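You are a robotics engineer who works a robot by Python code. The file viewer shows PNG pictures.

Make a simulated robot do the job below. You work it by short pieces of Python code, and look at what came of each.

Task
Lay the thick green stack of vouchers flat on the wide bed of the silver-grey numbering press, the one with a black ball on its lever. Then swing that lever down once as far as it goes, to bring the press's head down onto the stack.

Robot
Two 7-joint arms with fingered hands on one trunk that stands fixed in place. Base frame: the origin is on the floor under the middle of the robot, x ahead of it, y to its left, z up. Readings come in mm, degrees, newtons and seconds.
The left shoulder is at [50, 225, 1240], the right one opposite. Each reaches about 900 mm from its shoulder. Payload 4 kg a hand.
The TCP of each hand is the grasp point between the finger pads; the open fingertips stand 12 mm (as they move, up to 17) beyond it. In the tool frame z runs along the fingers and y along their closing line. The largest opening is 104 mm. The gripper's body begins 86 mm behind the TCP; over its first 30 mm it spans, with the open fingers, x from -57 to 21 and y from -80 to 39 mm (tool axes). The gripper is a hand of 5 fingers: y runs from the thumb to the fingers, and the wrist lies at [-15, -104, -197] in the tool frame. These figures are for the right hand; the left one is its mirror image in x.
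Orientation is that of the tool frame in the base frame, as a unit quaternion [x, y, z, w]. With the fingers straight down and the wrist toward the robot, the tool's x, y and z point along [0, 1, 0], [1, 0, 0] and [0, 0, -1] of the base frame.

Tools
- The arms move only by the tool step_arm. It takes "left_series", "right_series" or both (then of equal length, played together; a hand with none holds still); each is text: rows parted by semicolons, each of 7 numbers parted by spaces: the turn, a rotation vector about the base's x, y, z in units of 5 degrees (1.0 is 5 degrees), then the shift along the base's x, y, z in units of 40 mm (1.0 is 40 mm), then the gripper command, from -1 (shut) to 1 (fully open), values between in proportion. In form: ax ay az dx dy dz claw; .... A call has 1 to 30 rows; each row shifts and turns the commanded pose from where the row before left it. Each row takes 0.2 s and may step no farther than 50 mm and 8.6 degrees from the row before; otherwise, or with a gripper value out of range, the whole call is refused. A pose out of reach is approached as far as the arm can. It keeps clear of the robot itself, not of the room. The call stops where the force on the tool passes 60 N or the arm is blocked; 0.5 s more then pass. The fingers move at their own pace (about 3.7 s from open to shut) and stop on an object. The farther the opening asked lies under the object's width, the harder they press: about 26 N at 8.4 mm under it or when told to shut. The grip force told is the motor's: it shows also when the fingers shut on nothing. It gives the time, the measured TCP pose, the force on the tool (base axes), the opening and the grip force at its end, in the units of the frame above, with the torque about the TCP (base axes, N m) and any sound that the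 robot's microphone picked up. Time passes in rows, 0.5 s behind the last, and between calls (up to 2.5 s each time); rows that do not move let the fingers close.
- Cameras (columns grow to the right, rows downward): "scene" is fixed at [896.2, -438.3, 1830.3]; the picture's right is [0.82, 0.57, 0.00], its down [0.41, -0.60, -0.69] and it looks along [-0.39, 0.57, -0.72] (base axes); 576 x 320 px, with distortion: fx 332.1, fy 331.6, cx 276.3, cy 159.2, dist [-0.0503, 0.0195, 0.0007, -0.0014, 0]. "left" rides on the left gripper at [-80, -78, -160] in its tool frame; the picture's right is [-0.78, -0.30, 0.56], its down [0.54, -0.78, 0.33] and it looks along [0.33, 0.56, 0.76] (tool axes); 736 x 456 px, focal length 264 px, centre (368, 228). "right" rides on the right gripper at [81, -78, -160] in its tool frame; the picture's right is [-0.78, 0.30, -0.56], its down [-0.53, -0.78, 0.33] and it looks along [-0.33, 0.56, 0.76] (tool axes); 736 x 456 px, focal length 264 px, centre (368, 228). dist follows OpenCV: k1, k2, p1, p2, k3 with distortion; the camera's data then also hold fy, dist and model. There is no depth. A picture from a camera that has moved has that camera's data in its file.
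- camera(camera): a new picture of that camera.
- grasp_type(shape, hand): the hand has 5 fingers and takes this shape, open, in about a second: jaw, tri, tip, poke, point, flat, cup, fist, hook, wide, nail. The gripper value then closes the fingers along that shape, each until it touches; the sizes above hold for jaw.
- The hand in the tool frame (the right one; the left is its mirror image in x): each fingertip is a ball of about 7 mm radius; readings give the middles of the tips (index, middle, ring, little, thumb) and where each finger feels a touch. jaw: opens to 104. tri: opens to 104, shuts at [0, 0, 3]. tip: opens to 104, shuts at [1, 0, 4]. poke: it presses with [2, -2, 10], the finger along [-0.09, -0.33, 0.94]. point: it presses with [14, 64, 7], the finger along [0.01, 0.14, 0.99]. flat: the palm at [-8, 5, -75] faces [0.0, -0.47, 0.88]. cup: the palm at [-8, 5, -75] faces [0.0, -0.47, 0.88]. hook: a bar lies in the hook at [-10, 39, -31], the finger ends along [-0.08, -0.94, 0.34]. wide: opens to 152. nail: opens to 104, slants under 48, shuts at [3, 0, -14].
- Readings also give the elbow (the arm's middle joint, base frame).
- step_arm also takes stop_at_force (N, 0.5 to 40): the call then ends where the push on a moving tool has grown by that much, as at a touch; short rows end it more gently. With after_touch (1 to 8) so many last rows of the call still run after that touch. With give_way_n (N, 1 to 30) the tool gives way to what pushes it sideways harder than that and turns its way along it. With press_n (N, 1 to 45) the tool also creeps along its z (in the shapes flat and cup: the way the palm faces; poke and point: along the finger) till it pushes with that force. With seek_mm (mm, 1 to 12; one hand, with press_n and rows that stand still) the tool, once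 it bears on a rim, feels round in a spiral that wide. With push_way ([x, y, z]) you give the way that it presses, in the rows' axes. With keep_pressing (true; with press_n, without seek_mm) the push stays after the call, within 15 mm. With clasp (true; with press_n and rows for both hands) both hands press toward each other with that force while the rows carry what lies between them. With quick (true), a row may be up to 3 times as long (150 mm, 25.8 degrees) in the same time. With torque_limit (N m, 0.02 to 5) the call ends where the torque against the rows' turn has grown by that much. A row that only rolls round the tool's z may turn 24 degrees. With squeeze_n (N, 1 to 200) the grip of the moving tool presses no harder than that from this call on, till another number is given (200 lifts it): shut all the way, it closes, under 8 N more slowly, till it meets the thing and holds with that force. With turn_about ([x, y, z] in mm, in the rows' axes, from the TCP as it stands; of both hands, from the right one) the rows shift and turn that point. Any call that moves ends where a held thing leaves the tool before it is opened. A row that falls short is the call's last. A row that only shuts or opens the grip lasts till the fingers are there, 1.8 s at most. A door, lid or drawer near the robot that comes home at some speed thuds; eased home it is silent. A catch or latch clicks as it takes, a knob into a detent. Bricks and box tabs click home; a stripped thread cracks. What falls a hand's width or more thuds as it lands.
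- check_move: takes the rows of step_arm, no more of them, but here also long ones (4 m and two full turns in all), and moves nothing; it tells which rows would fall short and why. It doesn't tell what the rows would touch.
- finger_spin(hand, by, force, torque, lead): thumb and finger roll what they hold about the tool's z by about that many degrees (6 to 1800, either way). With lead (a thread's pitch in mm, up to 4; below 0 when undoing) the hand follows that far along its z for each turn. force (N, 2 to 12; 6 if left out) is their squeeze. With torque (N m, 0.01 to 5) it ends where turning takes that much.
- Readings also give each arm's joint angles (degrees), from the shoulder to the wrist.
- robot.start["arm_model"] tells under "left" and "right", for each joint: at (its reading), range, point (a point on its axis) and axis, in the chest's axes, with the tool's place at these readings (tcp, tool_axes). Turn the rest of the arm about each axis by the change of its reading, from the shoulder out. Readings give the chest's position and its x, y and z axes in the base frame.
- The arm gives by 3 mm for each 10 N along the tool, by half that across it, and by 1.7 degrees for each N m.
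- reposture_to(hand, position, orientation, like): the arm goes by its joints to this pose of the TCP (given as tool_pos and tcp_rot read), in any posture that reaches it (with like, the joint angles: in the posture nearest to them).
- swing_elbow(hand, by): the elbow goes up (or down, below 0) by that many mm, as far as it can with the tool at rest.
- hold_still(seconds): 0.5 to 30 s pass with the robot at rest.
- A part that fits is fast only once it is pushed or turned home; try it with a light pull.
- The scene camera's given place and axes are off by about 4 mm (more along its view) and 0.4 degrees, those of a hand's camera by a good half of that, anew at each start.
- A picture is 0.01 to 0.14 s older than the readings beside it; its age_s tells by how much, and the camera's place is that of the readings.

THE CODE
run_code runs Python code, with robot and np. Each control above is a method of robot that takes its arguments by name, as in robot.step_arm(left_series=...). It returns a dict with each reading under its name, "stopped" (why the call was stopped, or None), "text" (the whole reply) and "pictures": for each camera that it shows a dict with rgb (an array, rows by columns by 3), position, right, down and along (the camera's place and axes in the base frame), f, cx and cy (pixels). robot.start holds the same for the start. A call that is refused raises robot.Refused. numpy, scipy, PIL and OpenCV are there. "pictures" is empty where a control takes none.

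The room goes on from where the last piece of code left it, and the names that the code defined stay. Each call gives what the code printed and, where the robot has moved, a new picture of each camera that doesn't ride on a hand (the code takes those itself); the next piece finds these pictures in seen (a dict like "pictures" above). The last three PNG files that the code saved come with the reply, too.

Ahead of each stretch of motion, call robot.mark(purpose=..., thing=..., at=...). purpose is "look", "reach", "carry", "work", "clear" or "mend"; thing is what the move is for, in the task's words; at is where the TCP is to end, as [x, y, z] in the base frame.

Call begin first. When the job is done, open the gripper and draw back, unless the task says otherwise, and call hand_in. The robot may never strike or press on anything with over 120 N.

Request:
begin()

```text
The code runs in /workdir/runs/start0.
time: 0.0
left_tool_pos: [451.0, 338.1, 1381.4]
left_tcp_rot: [0.654, 0.756, 0.0, 0.001]
left_force: [-0.4, -0.5, 0.3]
left_torque: [-0.02, 0.02, -0.02]
left_finger_gap: 103.5
left_finger_force: 0.1
left_shape: jaw
left_fingertips: [[-6.0, 58.2, 3.3], [10.7, 59.4, 4.7], [28.1, 59.6, -0.2], [43.4, 57.0, -18.4], [0.1, -58.7, 1.6]]
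left_joint angles: [-5.9, 125.8, 41.8, 101.1, 109.9, -81.8, 40.6]
left_elbow: [86.4, 501.4, 1455.5]
right_tool_pos: [501.2, -144.5, 1456.5]
right_tcp_rot: [0.654, 0.756, 0.0, 0.0]
right_force: [-0.6, 0.9, 0.2]
right_torque: [0.01, 0.03, -0.02]
right_finger_gap: 103.6
right_finger_force: 0.0
right_shape: jaw
right_fingertips: [[5.1, 56.9, 3.5], [-10.6, 58.7, 3.6], [-28.2, 58.2, 0.2], [-43.2, 57.2, -19.0], [0.0, -58.7, 1.4]]
right_joint angles: [129.0, 32.1, -72.7, 80.3, -87.8, 104.9, -137.2]
right_elbow: [287.1, -395.9, 1439.2]
chest position: [0.4, 0.0, 1240.5]
chest axes: [[1.0, 0.0, 0.0], [0.0, 1.0, 0.0], [0.0, 0.0, 1.0]]
at 0 s; pictures: scene
```

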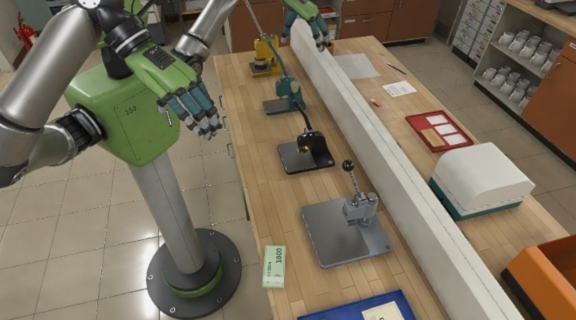

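```python
from PIL import Image
import cv2, json
print(robot.start.keys())
print(robot.start['arm_model'])
P={}
for c in ['scene','left','right']:
    r=robot.camera(camera=c)
    P[c]=r['pictures'][c]
    print(c,{k:v for k,v in P[c].items() if k!='rgb'})
Image.fromarray(P['scene']['rgb']).resize((1728,960),Image.LANCZOS).save('s0.png')
Image.fromarray(P['left']['rgb']).resize((1472,912),Image.LANCZOS).save('l0.png')
Image.fromarray(P['right']['rgb']).resize((1472,912),Image.LANCZOS).save('r0.png')
```

```text
dict_keys(['stopped', 'text', 'time', 'left_tool_pos', 'left_tcp_rot', 'left_force', 'left_torque', 'left_finger_gap', 'left_finger_force', 'left_shape', 'left_fingertips', 'left_joint angles', 'left_elbow', 'right_tool_pos', 'right_tcp_rot', 'right_force', 'right_torque', 'right_finger_gap', 'right_finger_force', 'right_shape', 'right_fingertips', 'right_joint angles', 'right_elbow', 'chest position', 'chest axes', 'pictures', 'arm_model'])
{'left': {'at': [-5.88, 125.8, 41.78, 101.08, 109.92, -81.84, 40.57], 'range': [[-66.0, 170.0], [-23.0, 147.0], [-147.0, 147.0], [2.0, 144.0], [-164.0, 164.0], [-115.0, 115.0], [-172.0, 172.0]], 'point': [[50.0, 155.0, 0.0], [50.0, 225.0, 0.0], [56.3, 310.2, 61.1], [86.9, 501.1, 212.9], [172.5, 458.7, 262.0], [345.5, 337.9, 338.5], [378.3, 342.6, 294.6]], 'axis': [[0.0, -1.0, 0.0], [0.9947, 0.0, -0.1024], [-0.0599, -0.8111, -0.5818], [0.6008, 0.4362, -0.6699], [-0.7708, 0.5383, -0.3407], [-0.404, -0.8265, -0.3919], [-0.597, -0.0864, 0.7976]], 'slides': [False, False, False, False, False, False, False], 'tcp': [451.4, 338.0, 141.4], 'tool_axes': [[-0.1439, 0.9896, -0.0005], [0.9896, 0.1439, 0.0017], [0.0018, -0.0002, -1.0]]}, 'right': {'at': [128.97, 32.07, -72.68, 80.34, -87.85, 104.88, -137.17], 'range': [[-66.0, 170.0], [-23.0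, 147.0], [-147.0, 147.0], [2.0, 144.0], [-164.0, 164.0], [-115.0, 115.0], [-172.0, 172.0]], 'point': [[50.0, -155.0, 0.0], [50.0, -225.0, 0.0], [119.2, -280.8, 56.0], [284.7, -394.7, 197.5], [330.2, -333.0, 272.9], [400.8, -174.1, 414.7], [433.5, -169.3, 370.8]], 'axis': [[0.0, -1.0, 0.0], [0.6289, 0.0, -0.7775], [0.6588, -0.531, 0.5329], [-0.7233, -0.2523, 0.6428], [0.3144, 0.7084, 0.6319], [-0.6415, 0.6492, -0.4086], [0.5955, 0.0857, -0.7988]], 'slides': [False, False, False, False, False, False, False], 'tcp': [502.0, -144.3, 217.5], 'tool_axes': [[-0.1418, 0.9899, 0.0005], [0.9899, 0.1418, -0.0002], [-0.0003, 0.0005, -1.0]]}}
scene {'position': array([ 896.2, -438.3, 1830.3]), 'right': array([0.8242, 0.5663, 0.    ]), 'down': array([ 0.4089, -0.5951, -0.6918]), 'along': array([-0.3918,  0.5702, -0.7221]), 'f': 332.1, 'cx': 276.3, 'cy': 159.2, 'fy': 331.6, 'dist': array([-0.0503,  0.0195,  0.0007, -0.0014,  0.    ]), 'model': 'radial', 'age_s': 0.022}
left {'position': array([ 385.5,  247.2, 1539.3]), 'right': array([-0.1793, -0.8105, -0.5577]), 'down': array([-0.8455,  0.4168, -0.3339]), 'along': array([ 0.503 ,  0.4117, -0.7599]), 'f': 263.6, 'cx': 368.0, 'cy': 228.0, 'age_s': 0.025}
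right {'position': array([ 413.2,  -75. , 1617.8]), 'right': array([ 0.404 , -0.7261,  0.5563]), 'down': array([-0.6932, -0.6398, -0.3316]), 'along': array([ 0.5968, -0.2517, -0.7619]), 'f': 263.6, 'cx': 368.0, 'cy': 228.0, 'age_s': 0.033}
at 0 s; pictures: s0.png, l0.png, r0.png
```

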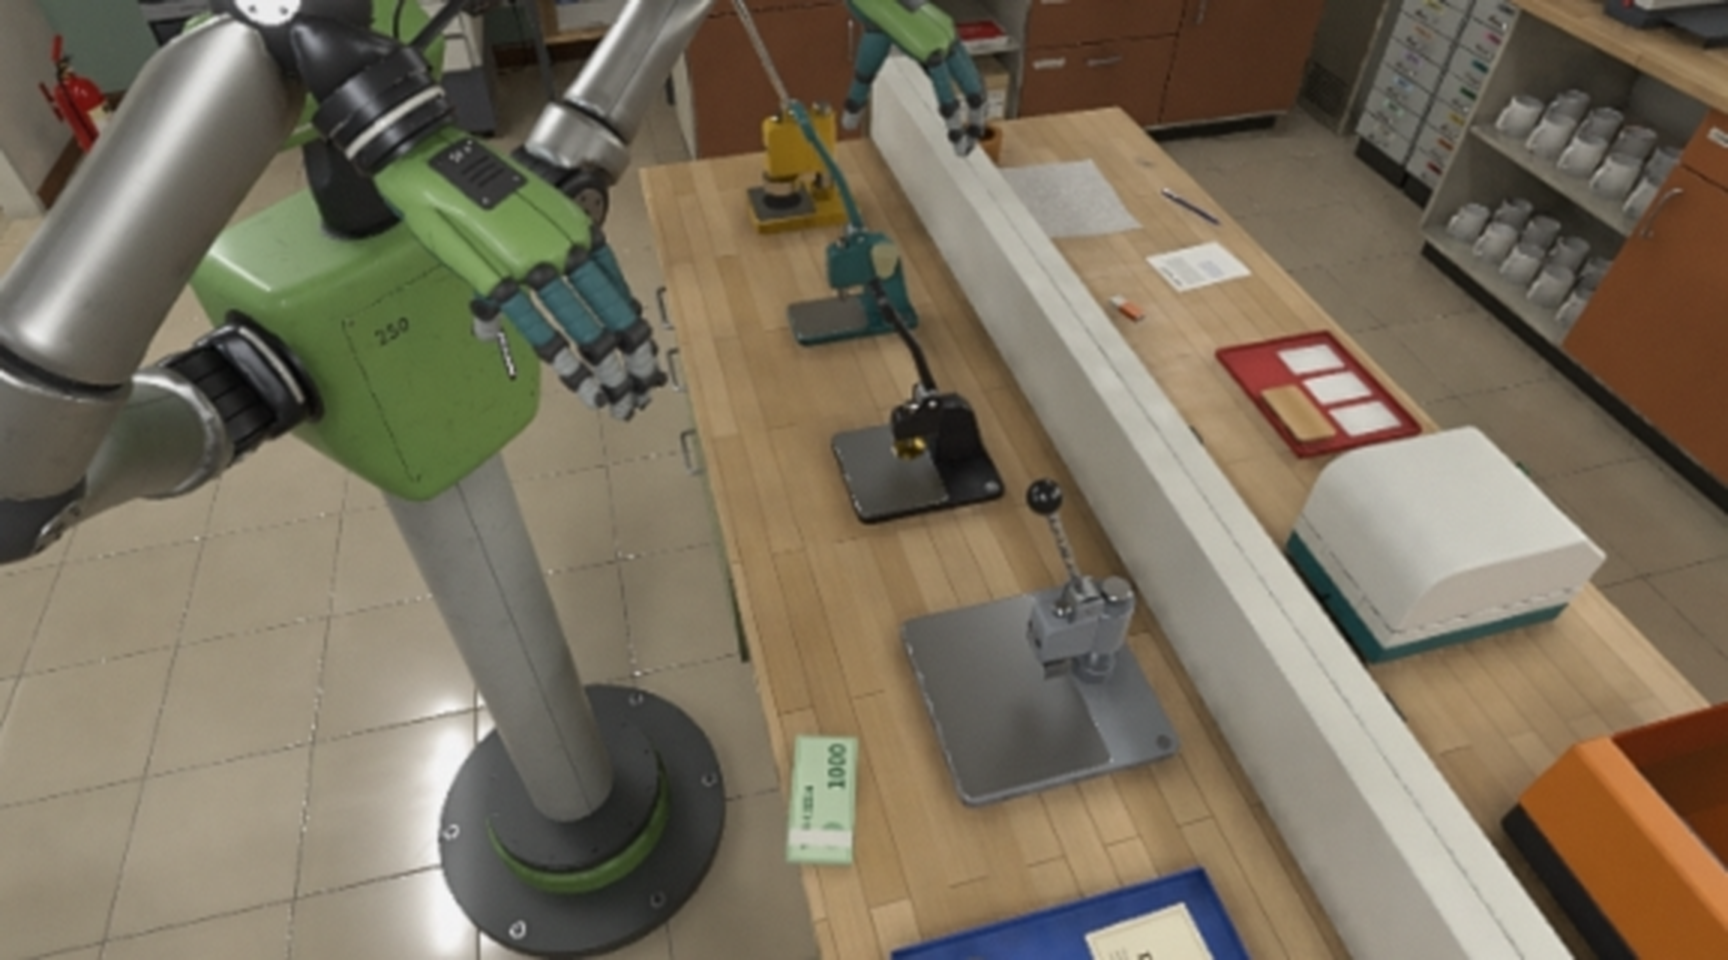

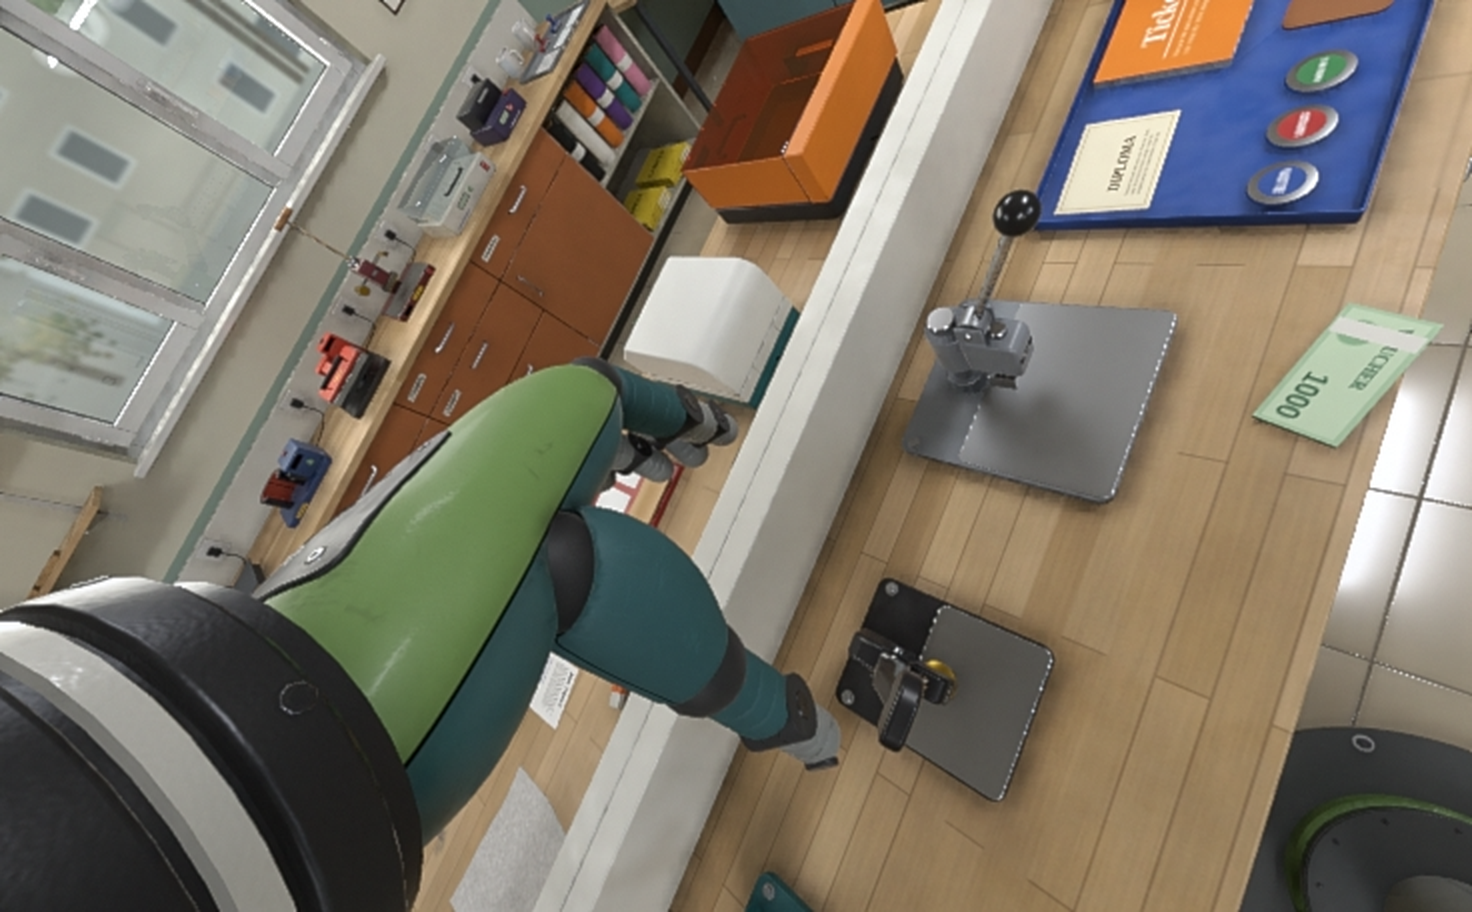

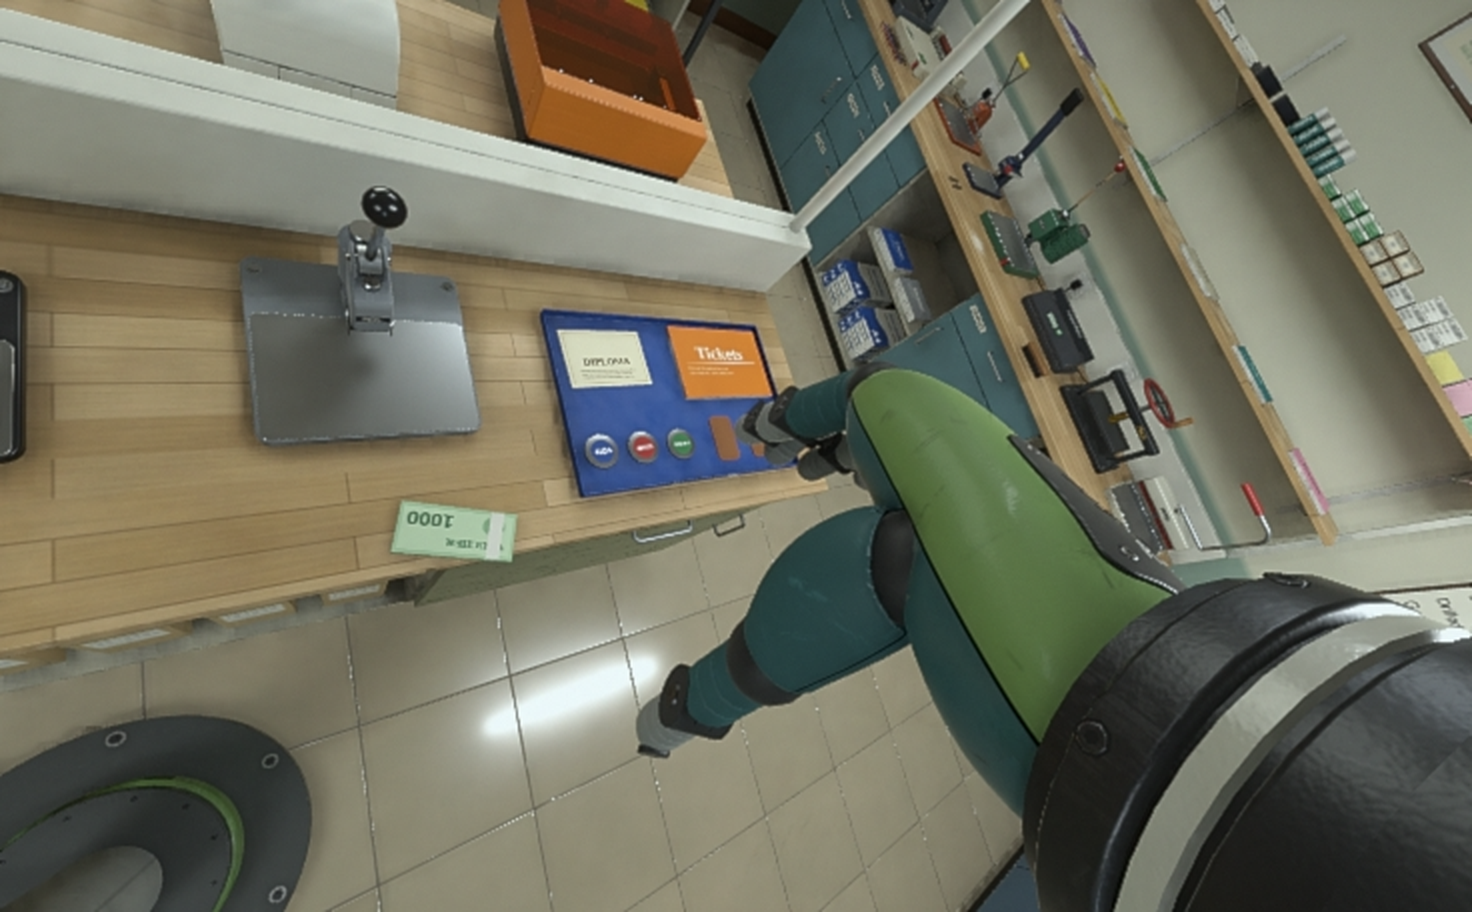

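```python
from PIL import ImageDraw
from scipy.spatial.transform import Rotation as R
np.set_printoptions(precision=2,suppress=True)
def ray(p,u,v):
    fy=p.get('fy',p['f'])
    if 'dist' in p and p['dist'] is not None:
        K=np.array([[p['f'],0,p['cx']],[0,fy,p['cy']],[0,0,1]])
        x,y=cv2.undistortPoints(np.array([[[u,v]]],float),K,np.array(p['dist']))[0,0]
    else:
        x,y=(u-p['cx'])/p['f'],(v-p['cy'])/fy
    d=x*np.array(p['right'])+y*np.array(p['down'])+np.array(p['along'])
    return np.array(p['position'],float),d/np.linalg.norm(d)
def proj(p,X):
    X=np.atleast_2d(X)-np.array(p['position'])
    c=np.stack([X@p['right'],X@p['down'],X@p['along']],1)
    fy=p.get('fy',p['f'])
    K=np.array([[p['f'],0,p['cx']],[0,fy,p['cy']],[0,0,1]])
    d=np.array(p['dist']) if 'dist' in p else np.zeros(5)
    return cv2.projectPoints(c,np.zeros(3),np.zeros(3),K,d)[0][:,0]
def tri(obs):
    A=np.zeros((3,3));b=np.zeros(3);rs=[]
    for p,u,v in obs:
        o,d=ray(p,u,v);M=np.eye(3)-np.outer(d,d);A+=M;b+=M@o;rs.append((o,M))
    X=np.linalg.solve(A,b)
    return X,[round(float(np.linalg.norm(M@(X-o))),1) for o,M in rs]
def onz(p,u,v,z):
    o,d=ray(p,u,v);return o+d*(z-o[2])/d[2]
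def crop(p,box,s,name,pts=None,grid=10):
    x0,y0,x1,y1=box
    im=Image.fromarray(p['rgb']).crop(box).resize(((x1-x0)*s,(y1-y0)*s),Image.BICUBIC)
    d=ImageDraw.Draw(im)
    for x in range((x0//grid+1)*grid,x1,grid):
        d.line([((x-x0+.5)*s,0),((x-x0+.5)*s,8)],fill='red');d.text(((x-x0+.5)*s-8,10),str(x),fill='red')
    for y in range((y0//grid+1)*grid,y1,grid):
        d.line([(0,(y-y0+.5)*s),(8,(y-y0+.5)*s)],fill='red');d.text((10,(y-y0+.5)*s-5),str(y),fill='red')
    if pts is not None:
        for u,v in proj(p,np.array(pts,float)):
            a,b=(u-x0+.5)*s,(v-y0+.5)*s
            d.ellipse([a-3,b-3,a+3,b+3],outline='red')
    im.save(name)
crop(P['scene'],(240,230,320,300),12,'a.png')
crop(P['left'],(616,140,736,236),10,'b.png')
crop(P['right'],(180,235,280,300),12,'c.png')
```

```text
at 0 s; pictures: a.png, b.png, c.png
```

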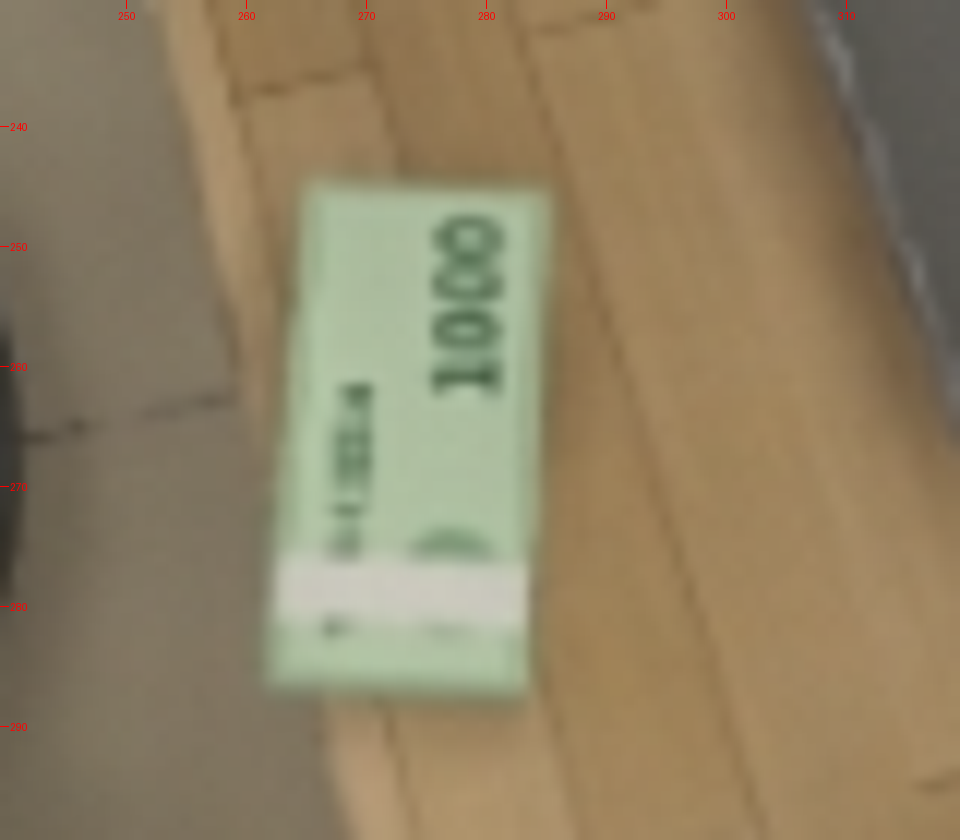

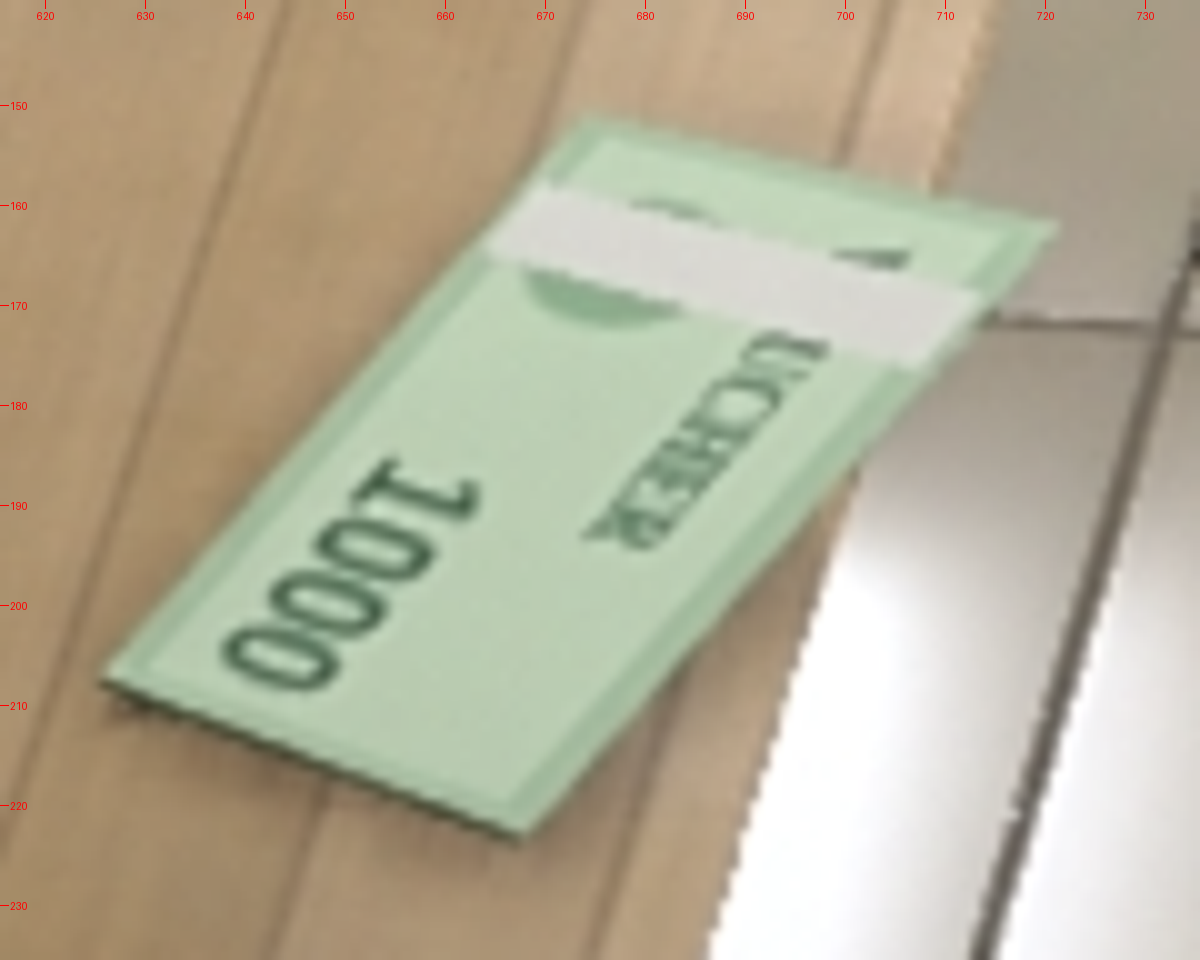

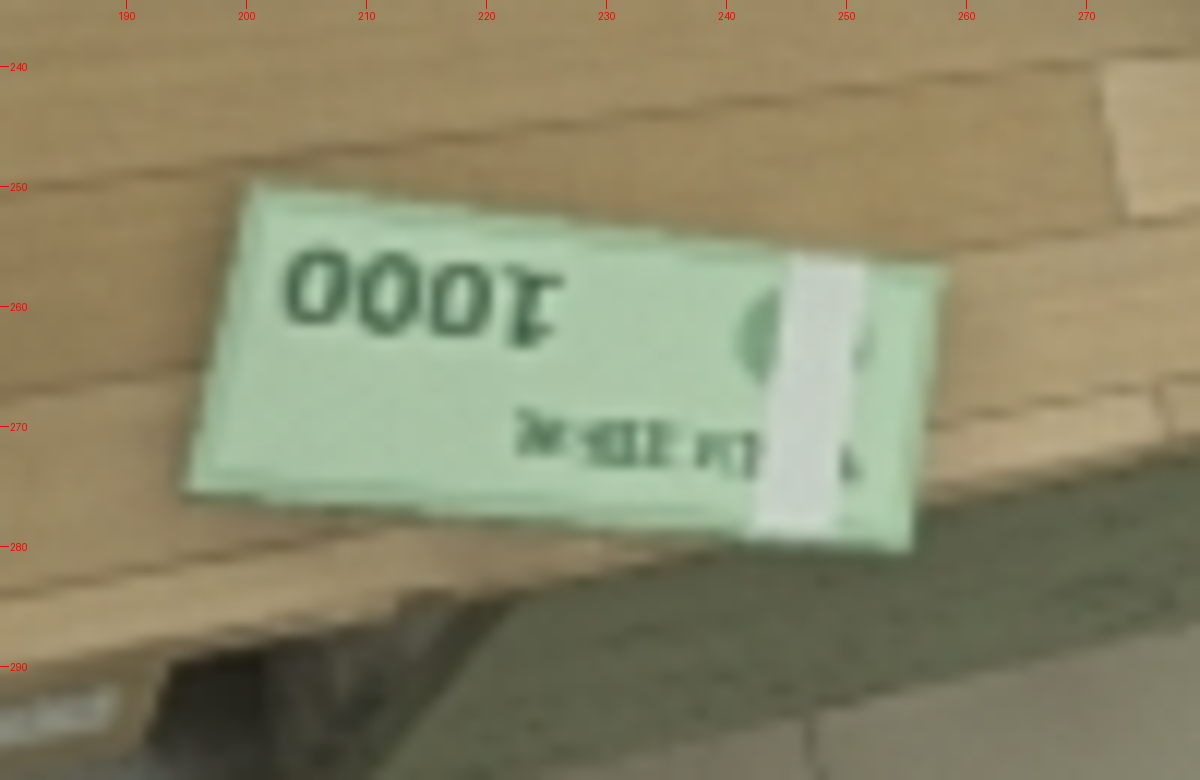

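```python
S,L,Rr=P['scene'],P['left'],P['right']
cs={'A':[(285.5,245.3),(625.5,207.3),(200.3,249.5)],'B':[(264.8,244.6),(668,223.3),(195,275.5)],'C':[(261.5,287),(721.5,161.7),(255.5,280.3)],'D':[(283.3,287.5),(673.7,150.7),(258.3,256.7)]}
C={}
for k,v in cs.items():
    C[k],e=tri([(p,*uv) for p,uv in zip([S,L,Rr],v)]);print(k,C[k],e, tri([(p,*uv) for p,uv in zip([L,Rr],v[1:])]),tri([(p,*uv) for p,uv in zip([S,Rr],v[::2])]))
for a,b in ['AB','BC','CD','DA']: print(a,b,np.linalg.norm(C[a]-C[b]))
crop(S,(290,150,410,280),8,'a.png')
crop(L,(440,85,600,260),6,'b.png')
crop(Rr,(110,85,250,230),7,'c.png')
```

```text
A [604.46  28.97 846.81] [6.3, 7.6, 2.6] (array([597.23,  28.92, 862.84]), [3.0, 3.0]) (array([607.18,  34.05, 838.61]), [1.5, 1.5])
B [547.23  -6.45 846.57] [5.4, 7.0, 2.6] (array([541.87,  -5.57, 861.52]), [3.1, 3.1]) (array([549.39,  -2.35, 839.09]), [0.9, 0.9])
C [ 621.9  -127.7   844.81] [5.9, 7.1, 2.8] (array([ 614.28, -124.09,  861.63]), [2.5, 2.5]) (array([ 624.48, -124.29,  836.45]), [1.4, 1.4])
D [677.9  -92.23 846.13] [5.3, 7.0, 2.8] (array([669.53, -89.47, 862.03]), [2.8, 2.8]) (array([680.9 , -88.71, 839.22]), [1.0, 1.0])
A B 67.30709387348149
B C 142.4095999116451
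C D 66.30327086137851
D A 141.72196474200018
at 0 s; pictures: a.png, b.png, c.png
```

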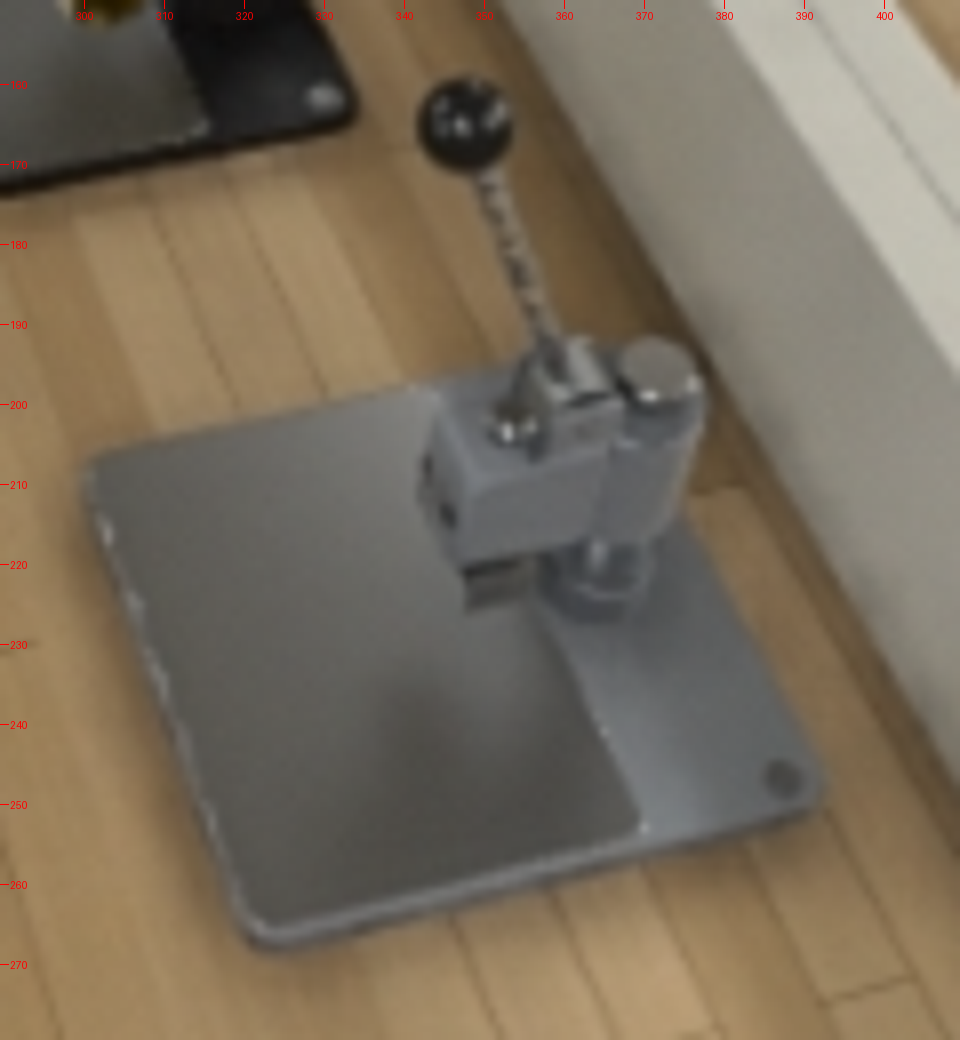

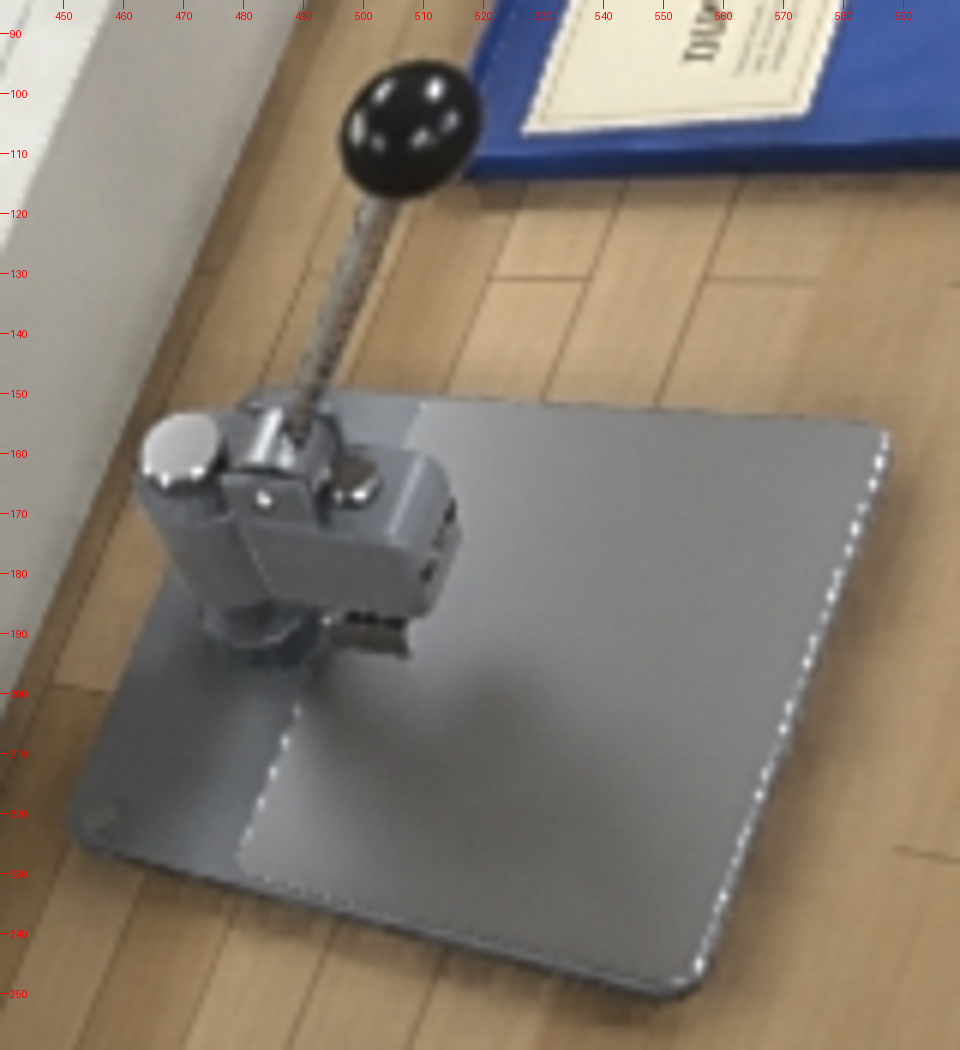

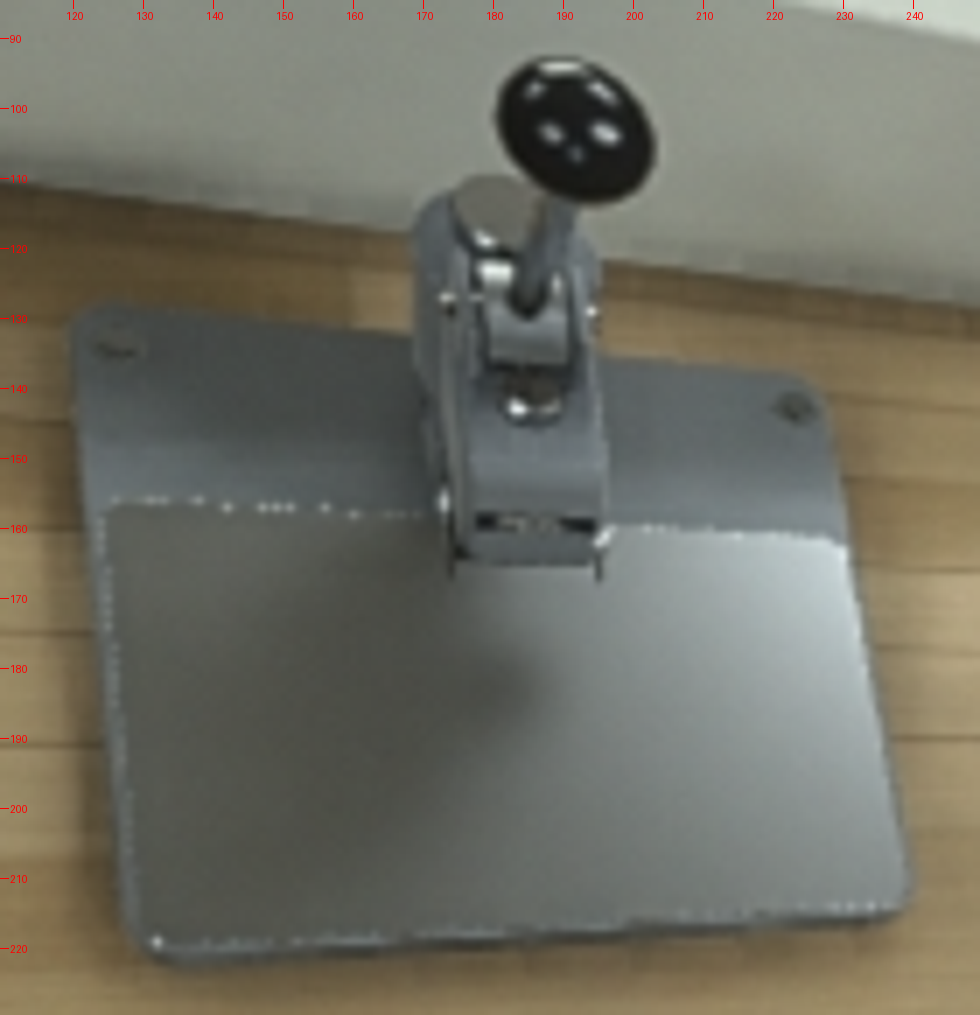

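```python
ps={'ball':[(347.7,165),(508,106),(191.7,103.2)],
'coltop':[(371.5,195.7),(469.5,159.5),(180.5,114.5)],
'ramtop':[(353.8,202),(498,164.3),(185.5,141)],
'bedFL':[(299.5,207),(555,251.5),(129.5,220.3)],
'bedFR':[(321.5,267),(588,155.5),(240,214.5)],
'bedBR':[(370.5,253.3),(509.5,151.3),(230.5,162.3)],
'bedBL':[(343,197.5),(478.5,229),(124.3,156.3)],
}
for k,v in ps.items():
    C[k],e=tri([(p,*uv) for p,uv in zip([S,L,Rr],v)]);print(k,C[k],e, tri([(p,*uv) for p,uv in zip([L,Rr],v[1:])]),tri([(p,*uv) for p,uv in zip([S,Rr],v[::2])]))
print('screwR',tri([(S,387.3,246.7),(Rr,223,142.7)]))
print('screwL',tri([(L,456.3,220.7),(Rr,126,134)]))
print('pinL',tri([(L,483.3,167.7),(Rr,173.3,127.5)]))
```

```text
ball [ 709.35  165.42 1177.33] [3.8, 4.2, 1.9] (array([ 703.46,  163.5 , 1182.47]), [1.3, 1.3]) (array([ 711.21,  169.81, 1174.18]), [1.0, 1.0])
coltop [ 780.21  246.74 1007.59] [4.5, 5.4, 3.4] (array([ 769.51,  242.4 , 1020.17]), [1.5, 1.5]) (array([ 782.95,  253.92, 1001.31]), [0.7, 0.7])
ramtop [742.25 201.01 995.3 ] [5.7, 5.6, 2.0] (array([ 734.32,  197.66, 1004.22]), [1.5, 1.5]) (array([744.86, 206.86, 990.1 ]), [2.3, 2.3])
bedFL [564.88 179.59 856.3 ] [6.1, 8.0, 2.5] (array([558.89, 176.44, 870.93]), [3.9, 3.9]) (array([567.66, 185.41, 849.91]), [1.2, 1.2])
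bedFR [742.06  23.56 856.71] [6.2, 6.1, 2.4] (array([733.08,  23.18, 869.82]), [1.4, 1.4]) (array([744.98,  28.31, 849.15]), [2.5, 2.5])
bedBR [850.84 148.91 860.46] [6.3, 5.7, 0.9] (array([843.98, 146.3 , 866.83]), [1.9, 1.9]) (array([853.75, 152.74, 857.32]), [3.2, 3.2])
bedBL [677.28 301.44 861.96] [4.6, 4.8, 2.4] (array([670.16, 296.5 , 874.83]), [1.0, 1.0]) (array([678.97, 308.42, 854.71]), [1.4, 1.4])
screwR (array([890.43, 208.78, 854.48]), [2.0, 2.0])
screwL (array([716.92, 338.59, 874.76]), [0.8, 0.8])
pinL (array([ 732.88,  226.09, 1020.44]), [1.4, 1.4])
at 0 s; pictures: none, as the robot has not moved
```

```python
crop(S,(130,120,420,320),5,'a.png',grid=20)
crop(L,(400,0,736,456),3,'b.png',grid=20)
crop(Rr,(0,80,420,456),3,'c.png',grid=20)
```

```text
at 0 s; pictures: a.png, b.png, c.png
```

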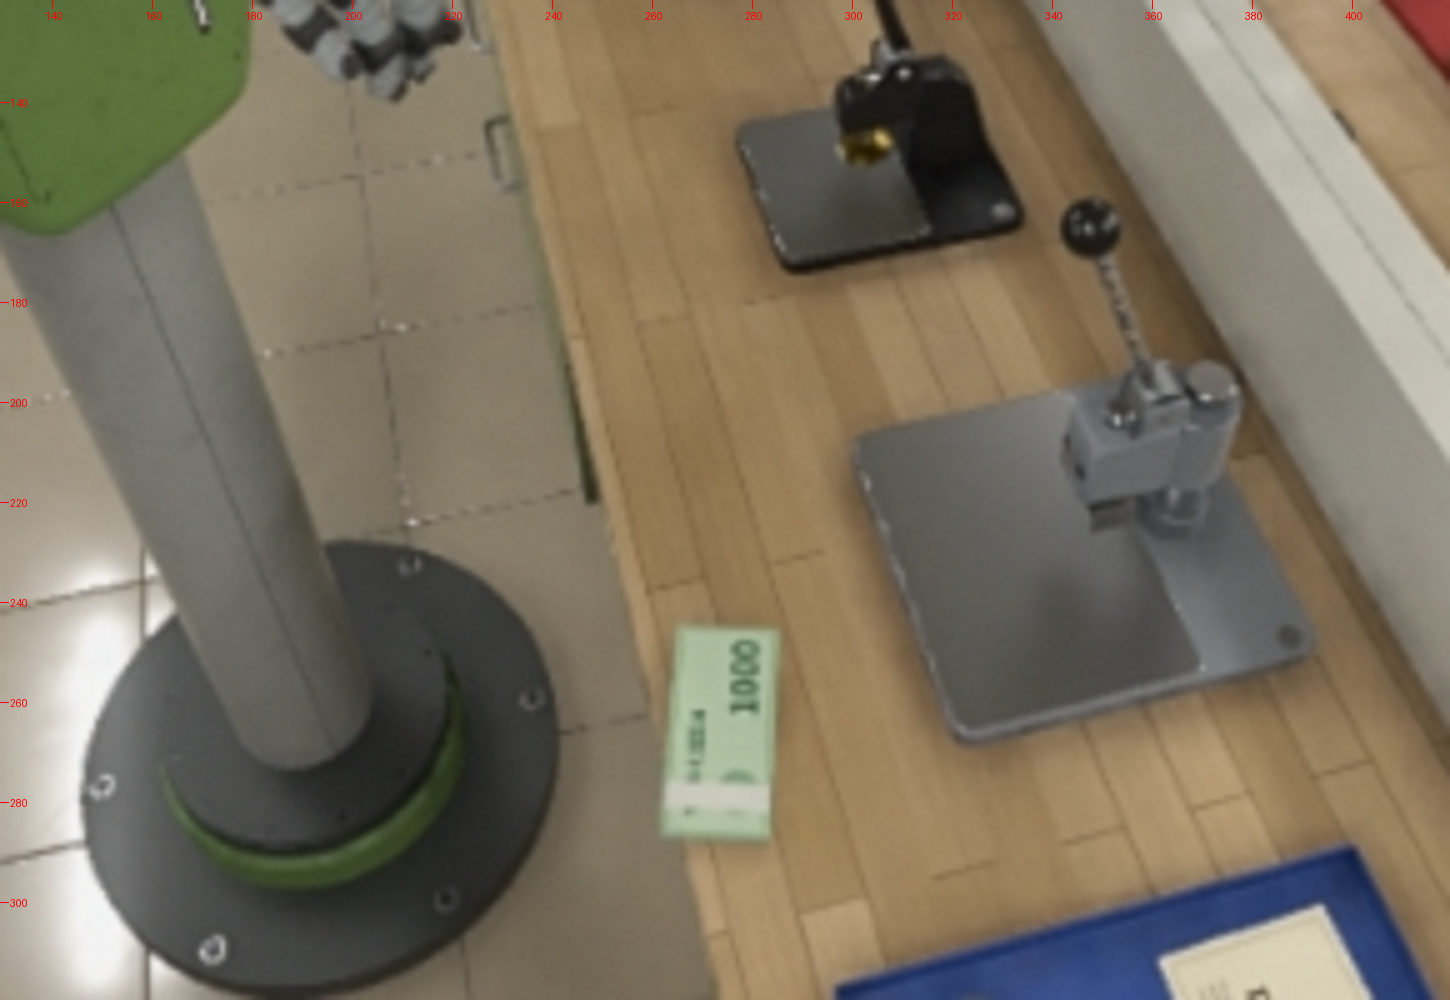

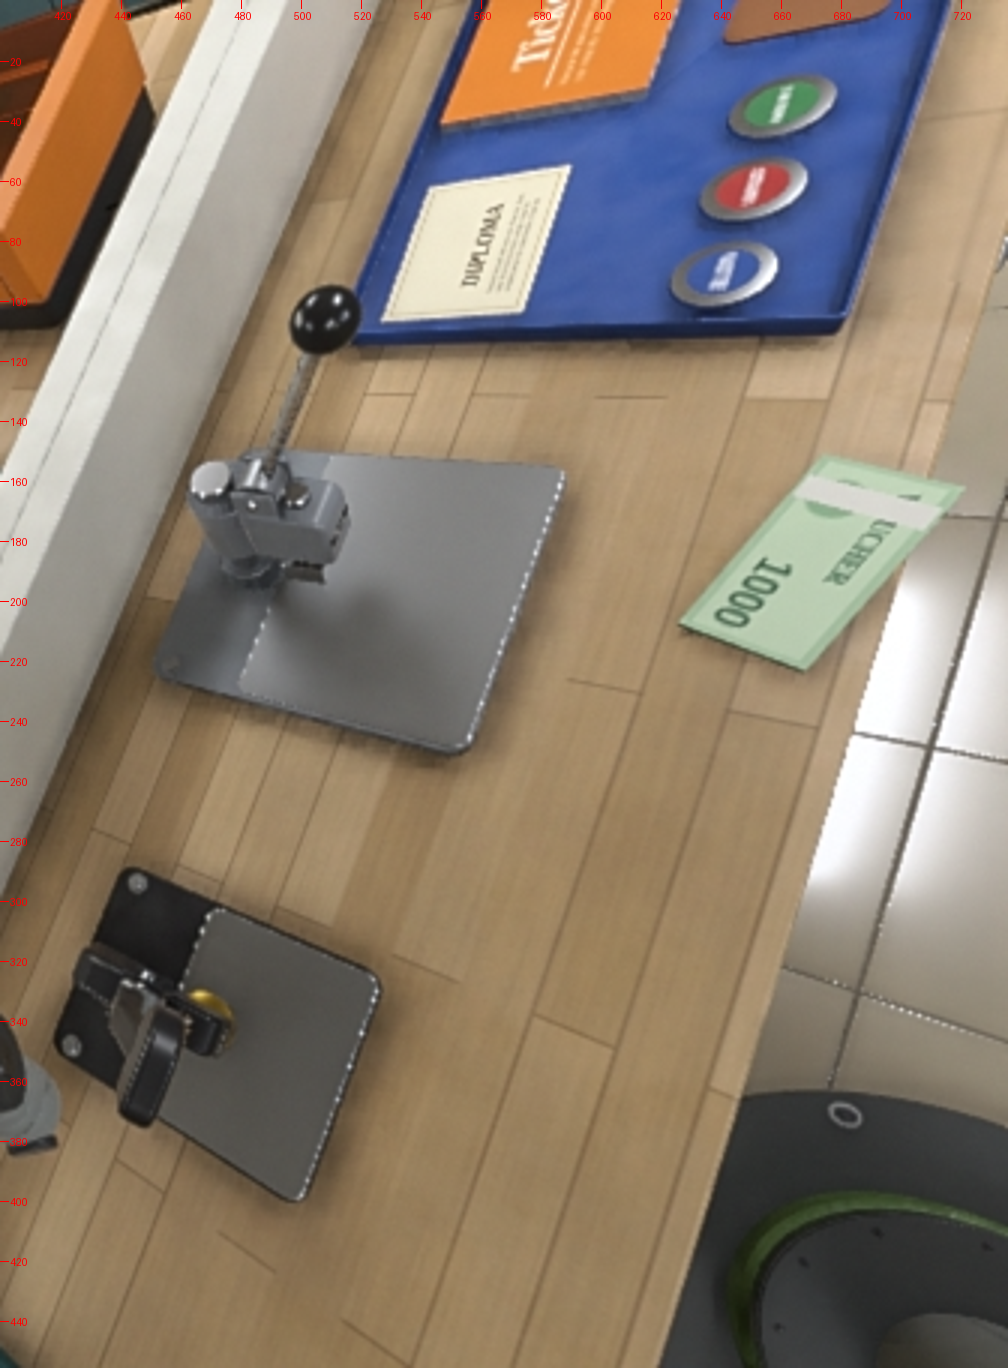

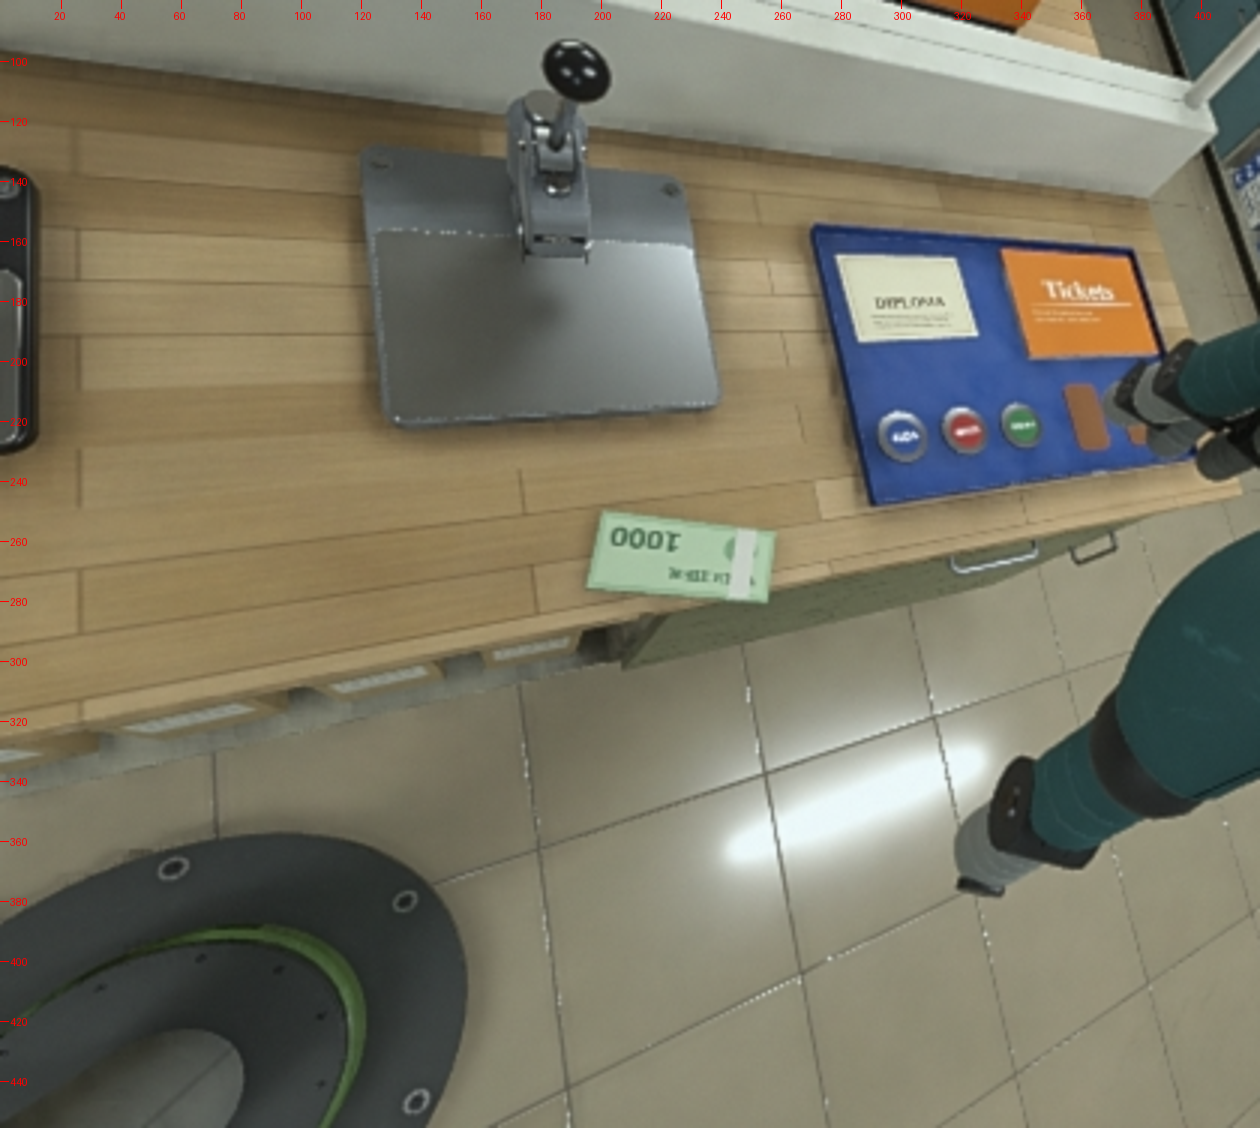

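```python
from scipy.optimize import least_squares
fs=lambda X,Y:(130+X/5-.5,120+Y/5-.5)
fl=lambda X,Y:(400+X/3-.5,Y/3-.5)
fr=lambda X,Y:(X/3-.5,80+Y/3-.5)
for b in [(410,566),(532,699),(446,899),(213,949),(101,786)]: print('S',onz(S,*fs(*b),25))
for b in [(174,868),(405,901),(416,1102)]: print('R',onz(Rr,*fr(*b),25))
print('L',onz(L,*fl(845,1115),25))
V={'S':('scene',S),'L0':('left',L),'R0':('right',Rr)}
O={}
for k,v in list(cs.items())+list(ps.items()):
    O[k]=dict(zip(['S','L0','R0'],v))
def add(k,s,l,r):
    O[k]={}
    if s:O[k]['S']=fs(*s)
    if l:O[k]['L0']=fl(*l)
    if r:O[k]['R0']=fr(*r)
add('t1a',(651,593),(818,728),(539,613));add('t1b',(706,580),(729,710),(533,565))
add('t2a',(772,564),(641,692),(525,514));add('t2b',(823,551),(567,679),(520,469))
add('t3a',(802,914),(828,400),(821,518));add('t3b',(864,899),(745,398),(816,481))
add('d1',(1325,905),(381,321),(835,254));add('d2',(1159,957),(523,312),(859,342))
add('d3',None,(429,187),(955,258));add('d4',None,(571,165),(979,336))
add('bs',(1002,211),(137,883),(5,187))
add('u1',None,(724,274),(902,436));add('u2',None,(753,189),(964,430));add('u3',None,(782,106),(1021,425))
```

```text
S [-56.3  235.81  25.  ]
S [182.38 183.04  25.  ]
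S [254.32 -51.72  25.  ]
S [  86.57 -233.26   25.  ]
S [-151.32 -179.33   25.  ]
R [164.01 186.51  25.  ]
R [236.53 -49.7   25.  ]
R [  66.93 -231.7    25.  ]
L [225.72 -59.5   25.  ]
at 0 s; pictures: none, as the robot has not moved
```

```python
bolts=[('S',2,fs(410,566)),('S',1,fs(532,699)),('S',0,fs(446,899)),('S',-1,fs(213,949)),('S',-2,fs(101,786)),
('R0',1,fr(174,868)),('R0',0,fr(405,901)),('R0',-1,fr(416,1102)),('L0',0,fl(845,1115))]
def corr(p,e):
    A=np.stack([p['right'],p['down'],p['along']],1)
    U_,_,Vt=np.linalg.svd(A);A=U_@Vt
    A2=A@R.from_rotvec(np.radians(e[3:6])).as_matrix()
    q=dict(p);q['position']=np.array(p['position'])+A@e[:3]
    q['right'],q['down'],q['along']=A2.T
    q['cx']=p['cx']-.5;q['cy']=p['cy']-.5
    return q
cams=['scene','left','right']
def BA(sig=0.5):
    keys=list(O)
    X0=np.array([tri([(V[n][1],*uv) for n,uv in O[k].items()])[0] for k in keys])
    x0=np.r_[np.zeros(18),245,-12,25,X0.ravel()]
    idx={n:[i for i,k in enumerate(keys) if n in O[k]] for n in V}
    uv={n:np.array([O[keys[i]][n] for i in idx[n]]) for n in V}
    w={n:np.array([0.5 if keys[i].startswith('bed') else 1 for i in idx[n]])[:,None] for n in V}
    tb=[i for i,k in enumerate(keys) if k[0]=='t']
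    def f(x):
        E={c:x[6*i:6*i+6] for i,c in enumerate(cams)}
        X=x[21:].reshape(-1,3);res=[]
        Q={n:corr(p,E[c]) for n,(c,p) in V.items()}
        for n in V:
            if idx[n]:res.append(((proj(Q[n],X[idx[n]])-uv[n])*w[n]/sig).ravel())
        for n,j,u in bolts:
            a=np.radians(x[19]+60*j);res.append((proj(Q[n],[x[18]*np.cos(a),x[18]*np.sin(a),x[20]])[0]-u)/sig)
        res.append(E['scene']/[3,3,6,.3,.3,.3]);res.append(E['left']/[2,2,3,.2,.2,.2]);res.append(E['right']/[2,2,3,.2,.2,.2])
        res.append((X[tb,2]-X[tb,2].mean())/.1);res.append((X[:4,2]-X[:4,2].mean())/.1)
        return np.concatenate(res)
    s=least_squares(f,x0,loss='soft_l1',f_scale=2)
    x=s.x;E={c:x[6*i:6*i+6] for i,c in enumerate(cams)}
    sd=np.sqrt(np.diag(np.linalg.inv(s.jac.T@s.jac)))[21:].reshape(-1,3)
    print('rms',np.sqrt(np.mean(s.fun**2)),E,x[18:21])
    return E,dict(zip(keys,x[21:].reshape(-1,3))),dict(zip(keys,sd))
E,X,SD=BA()
for k in X:print(k,X[k],SD[k])
```

```text
rms 0.45839969587011303 {'scene': array([-0.01,  0.22,  5.01,  0.35, -0.41,  0.57]), 'left': array([-0.41, -0.59,  1.77,  0.25, -0.17, -0.26]), 'right': array([ 0.67,  0.6 , -1.26,  0.01,  0.07, -0.  ])} [244.47 -13.08  44.47]
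A [601.61  27.29 855.61] [2.81 1.33 4.62]
B [545.37  -7.36 855.61] [2.52 1.25 4.62]
C [ 619.09 -126.97  855.6 ] [2.88 1.57 4.62]
D [674.51 -92.23 855.6 ] [3.18 1.57 4.62]
ball [ 706.64  163.84 1180.82] [2.86 1.6  2.88]
coltop [ 775.44  243.44 1014.52] [3.66 2.09 4.05]
ramtop [ 738.3   197.96 1001.55] [3.4  1.84 4.04]
bedFL [562.31 175.97 866.2 ] [2.96 2.04 6.46]
bedFR [737.89  22.17 865.81] [3.88 1.98 5.71]
bedBR [845.34 145.86 868.78] [4.69 2.46 5.97]
bedBL [673.37 296.76 871.51] [3.8  3.04 6.75]
t1a [512.71   4.97 850.77] [2.38 1.2  4.64]
t1b [538.71  34.   850.78] [2.5  1.24 4.64]
t2a [567.2   66.48 850.78] [2.67 1.33 4.64]
t2b [592.76  95.81 850.78] [2.8  1.4  4.64]
t3a [ 711.81 -117.51  850.78] [3.38 1.7  4.64]
t3b [738.72 -88.86 850.77] [3.55 1.69 4.64]
d1 [962.51  53.56 855.07] [4.87 2.03 4.8 ]
d2 [894.26 -27.8  855.61] [4.42 1.87 4.74]
d3 [1077.16  -41.79  853.86] [7.46 2.64 6.78]
d4 [1011.53 -123.69  852.  ] [6.73 2.96 6.65]
bs [550.04 432.49 866.47] [2.9  3.38 6.08]
u1 [ 831.99 -126.62  863.8 ] [4.78 2.57 6.05]
u2 [ 887.23 -175.22  864.54] [5.37 3.01 6.22]
u3 [ 943.93 -225.47  863.39] [6.06 3.55 6.49]
at 0 s; pictures: none, as the robot has not moved
```

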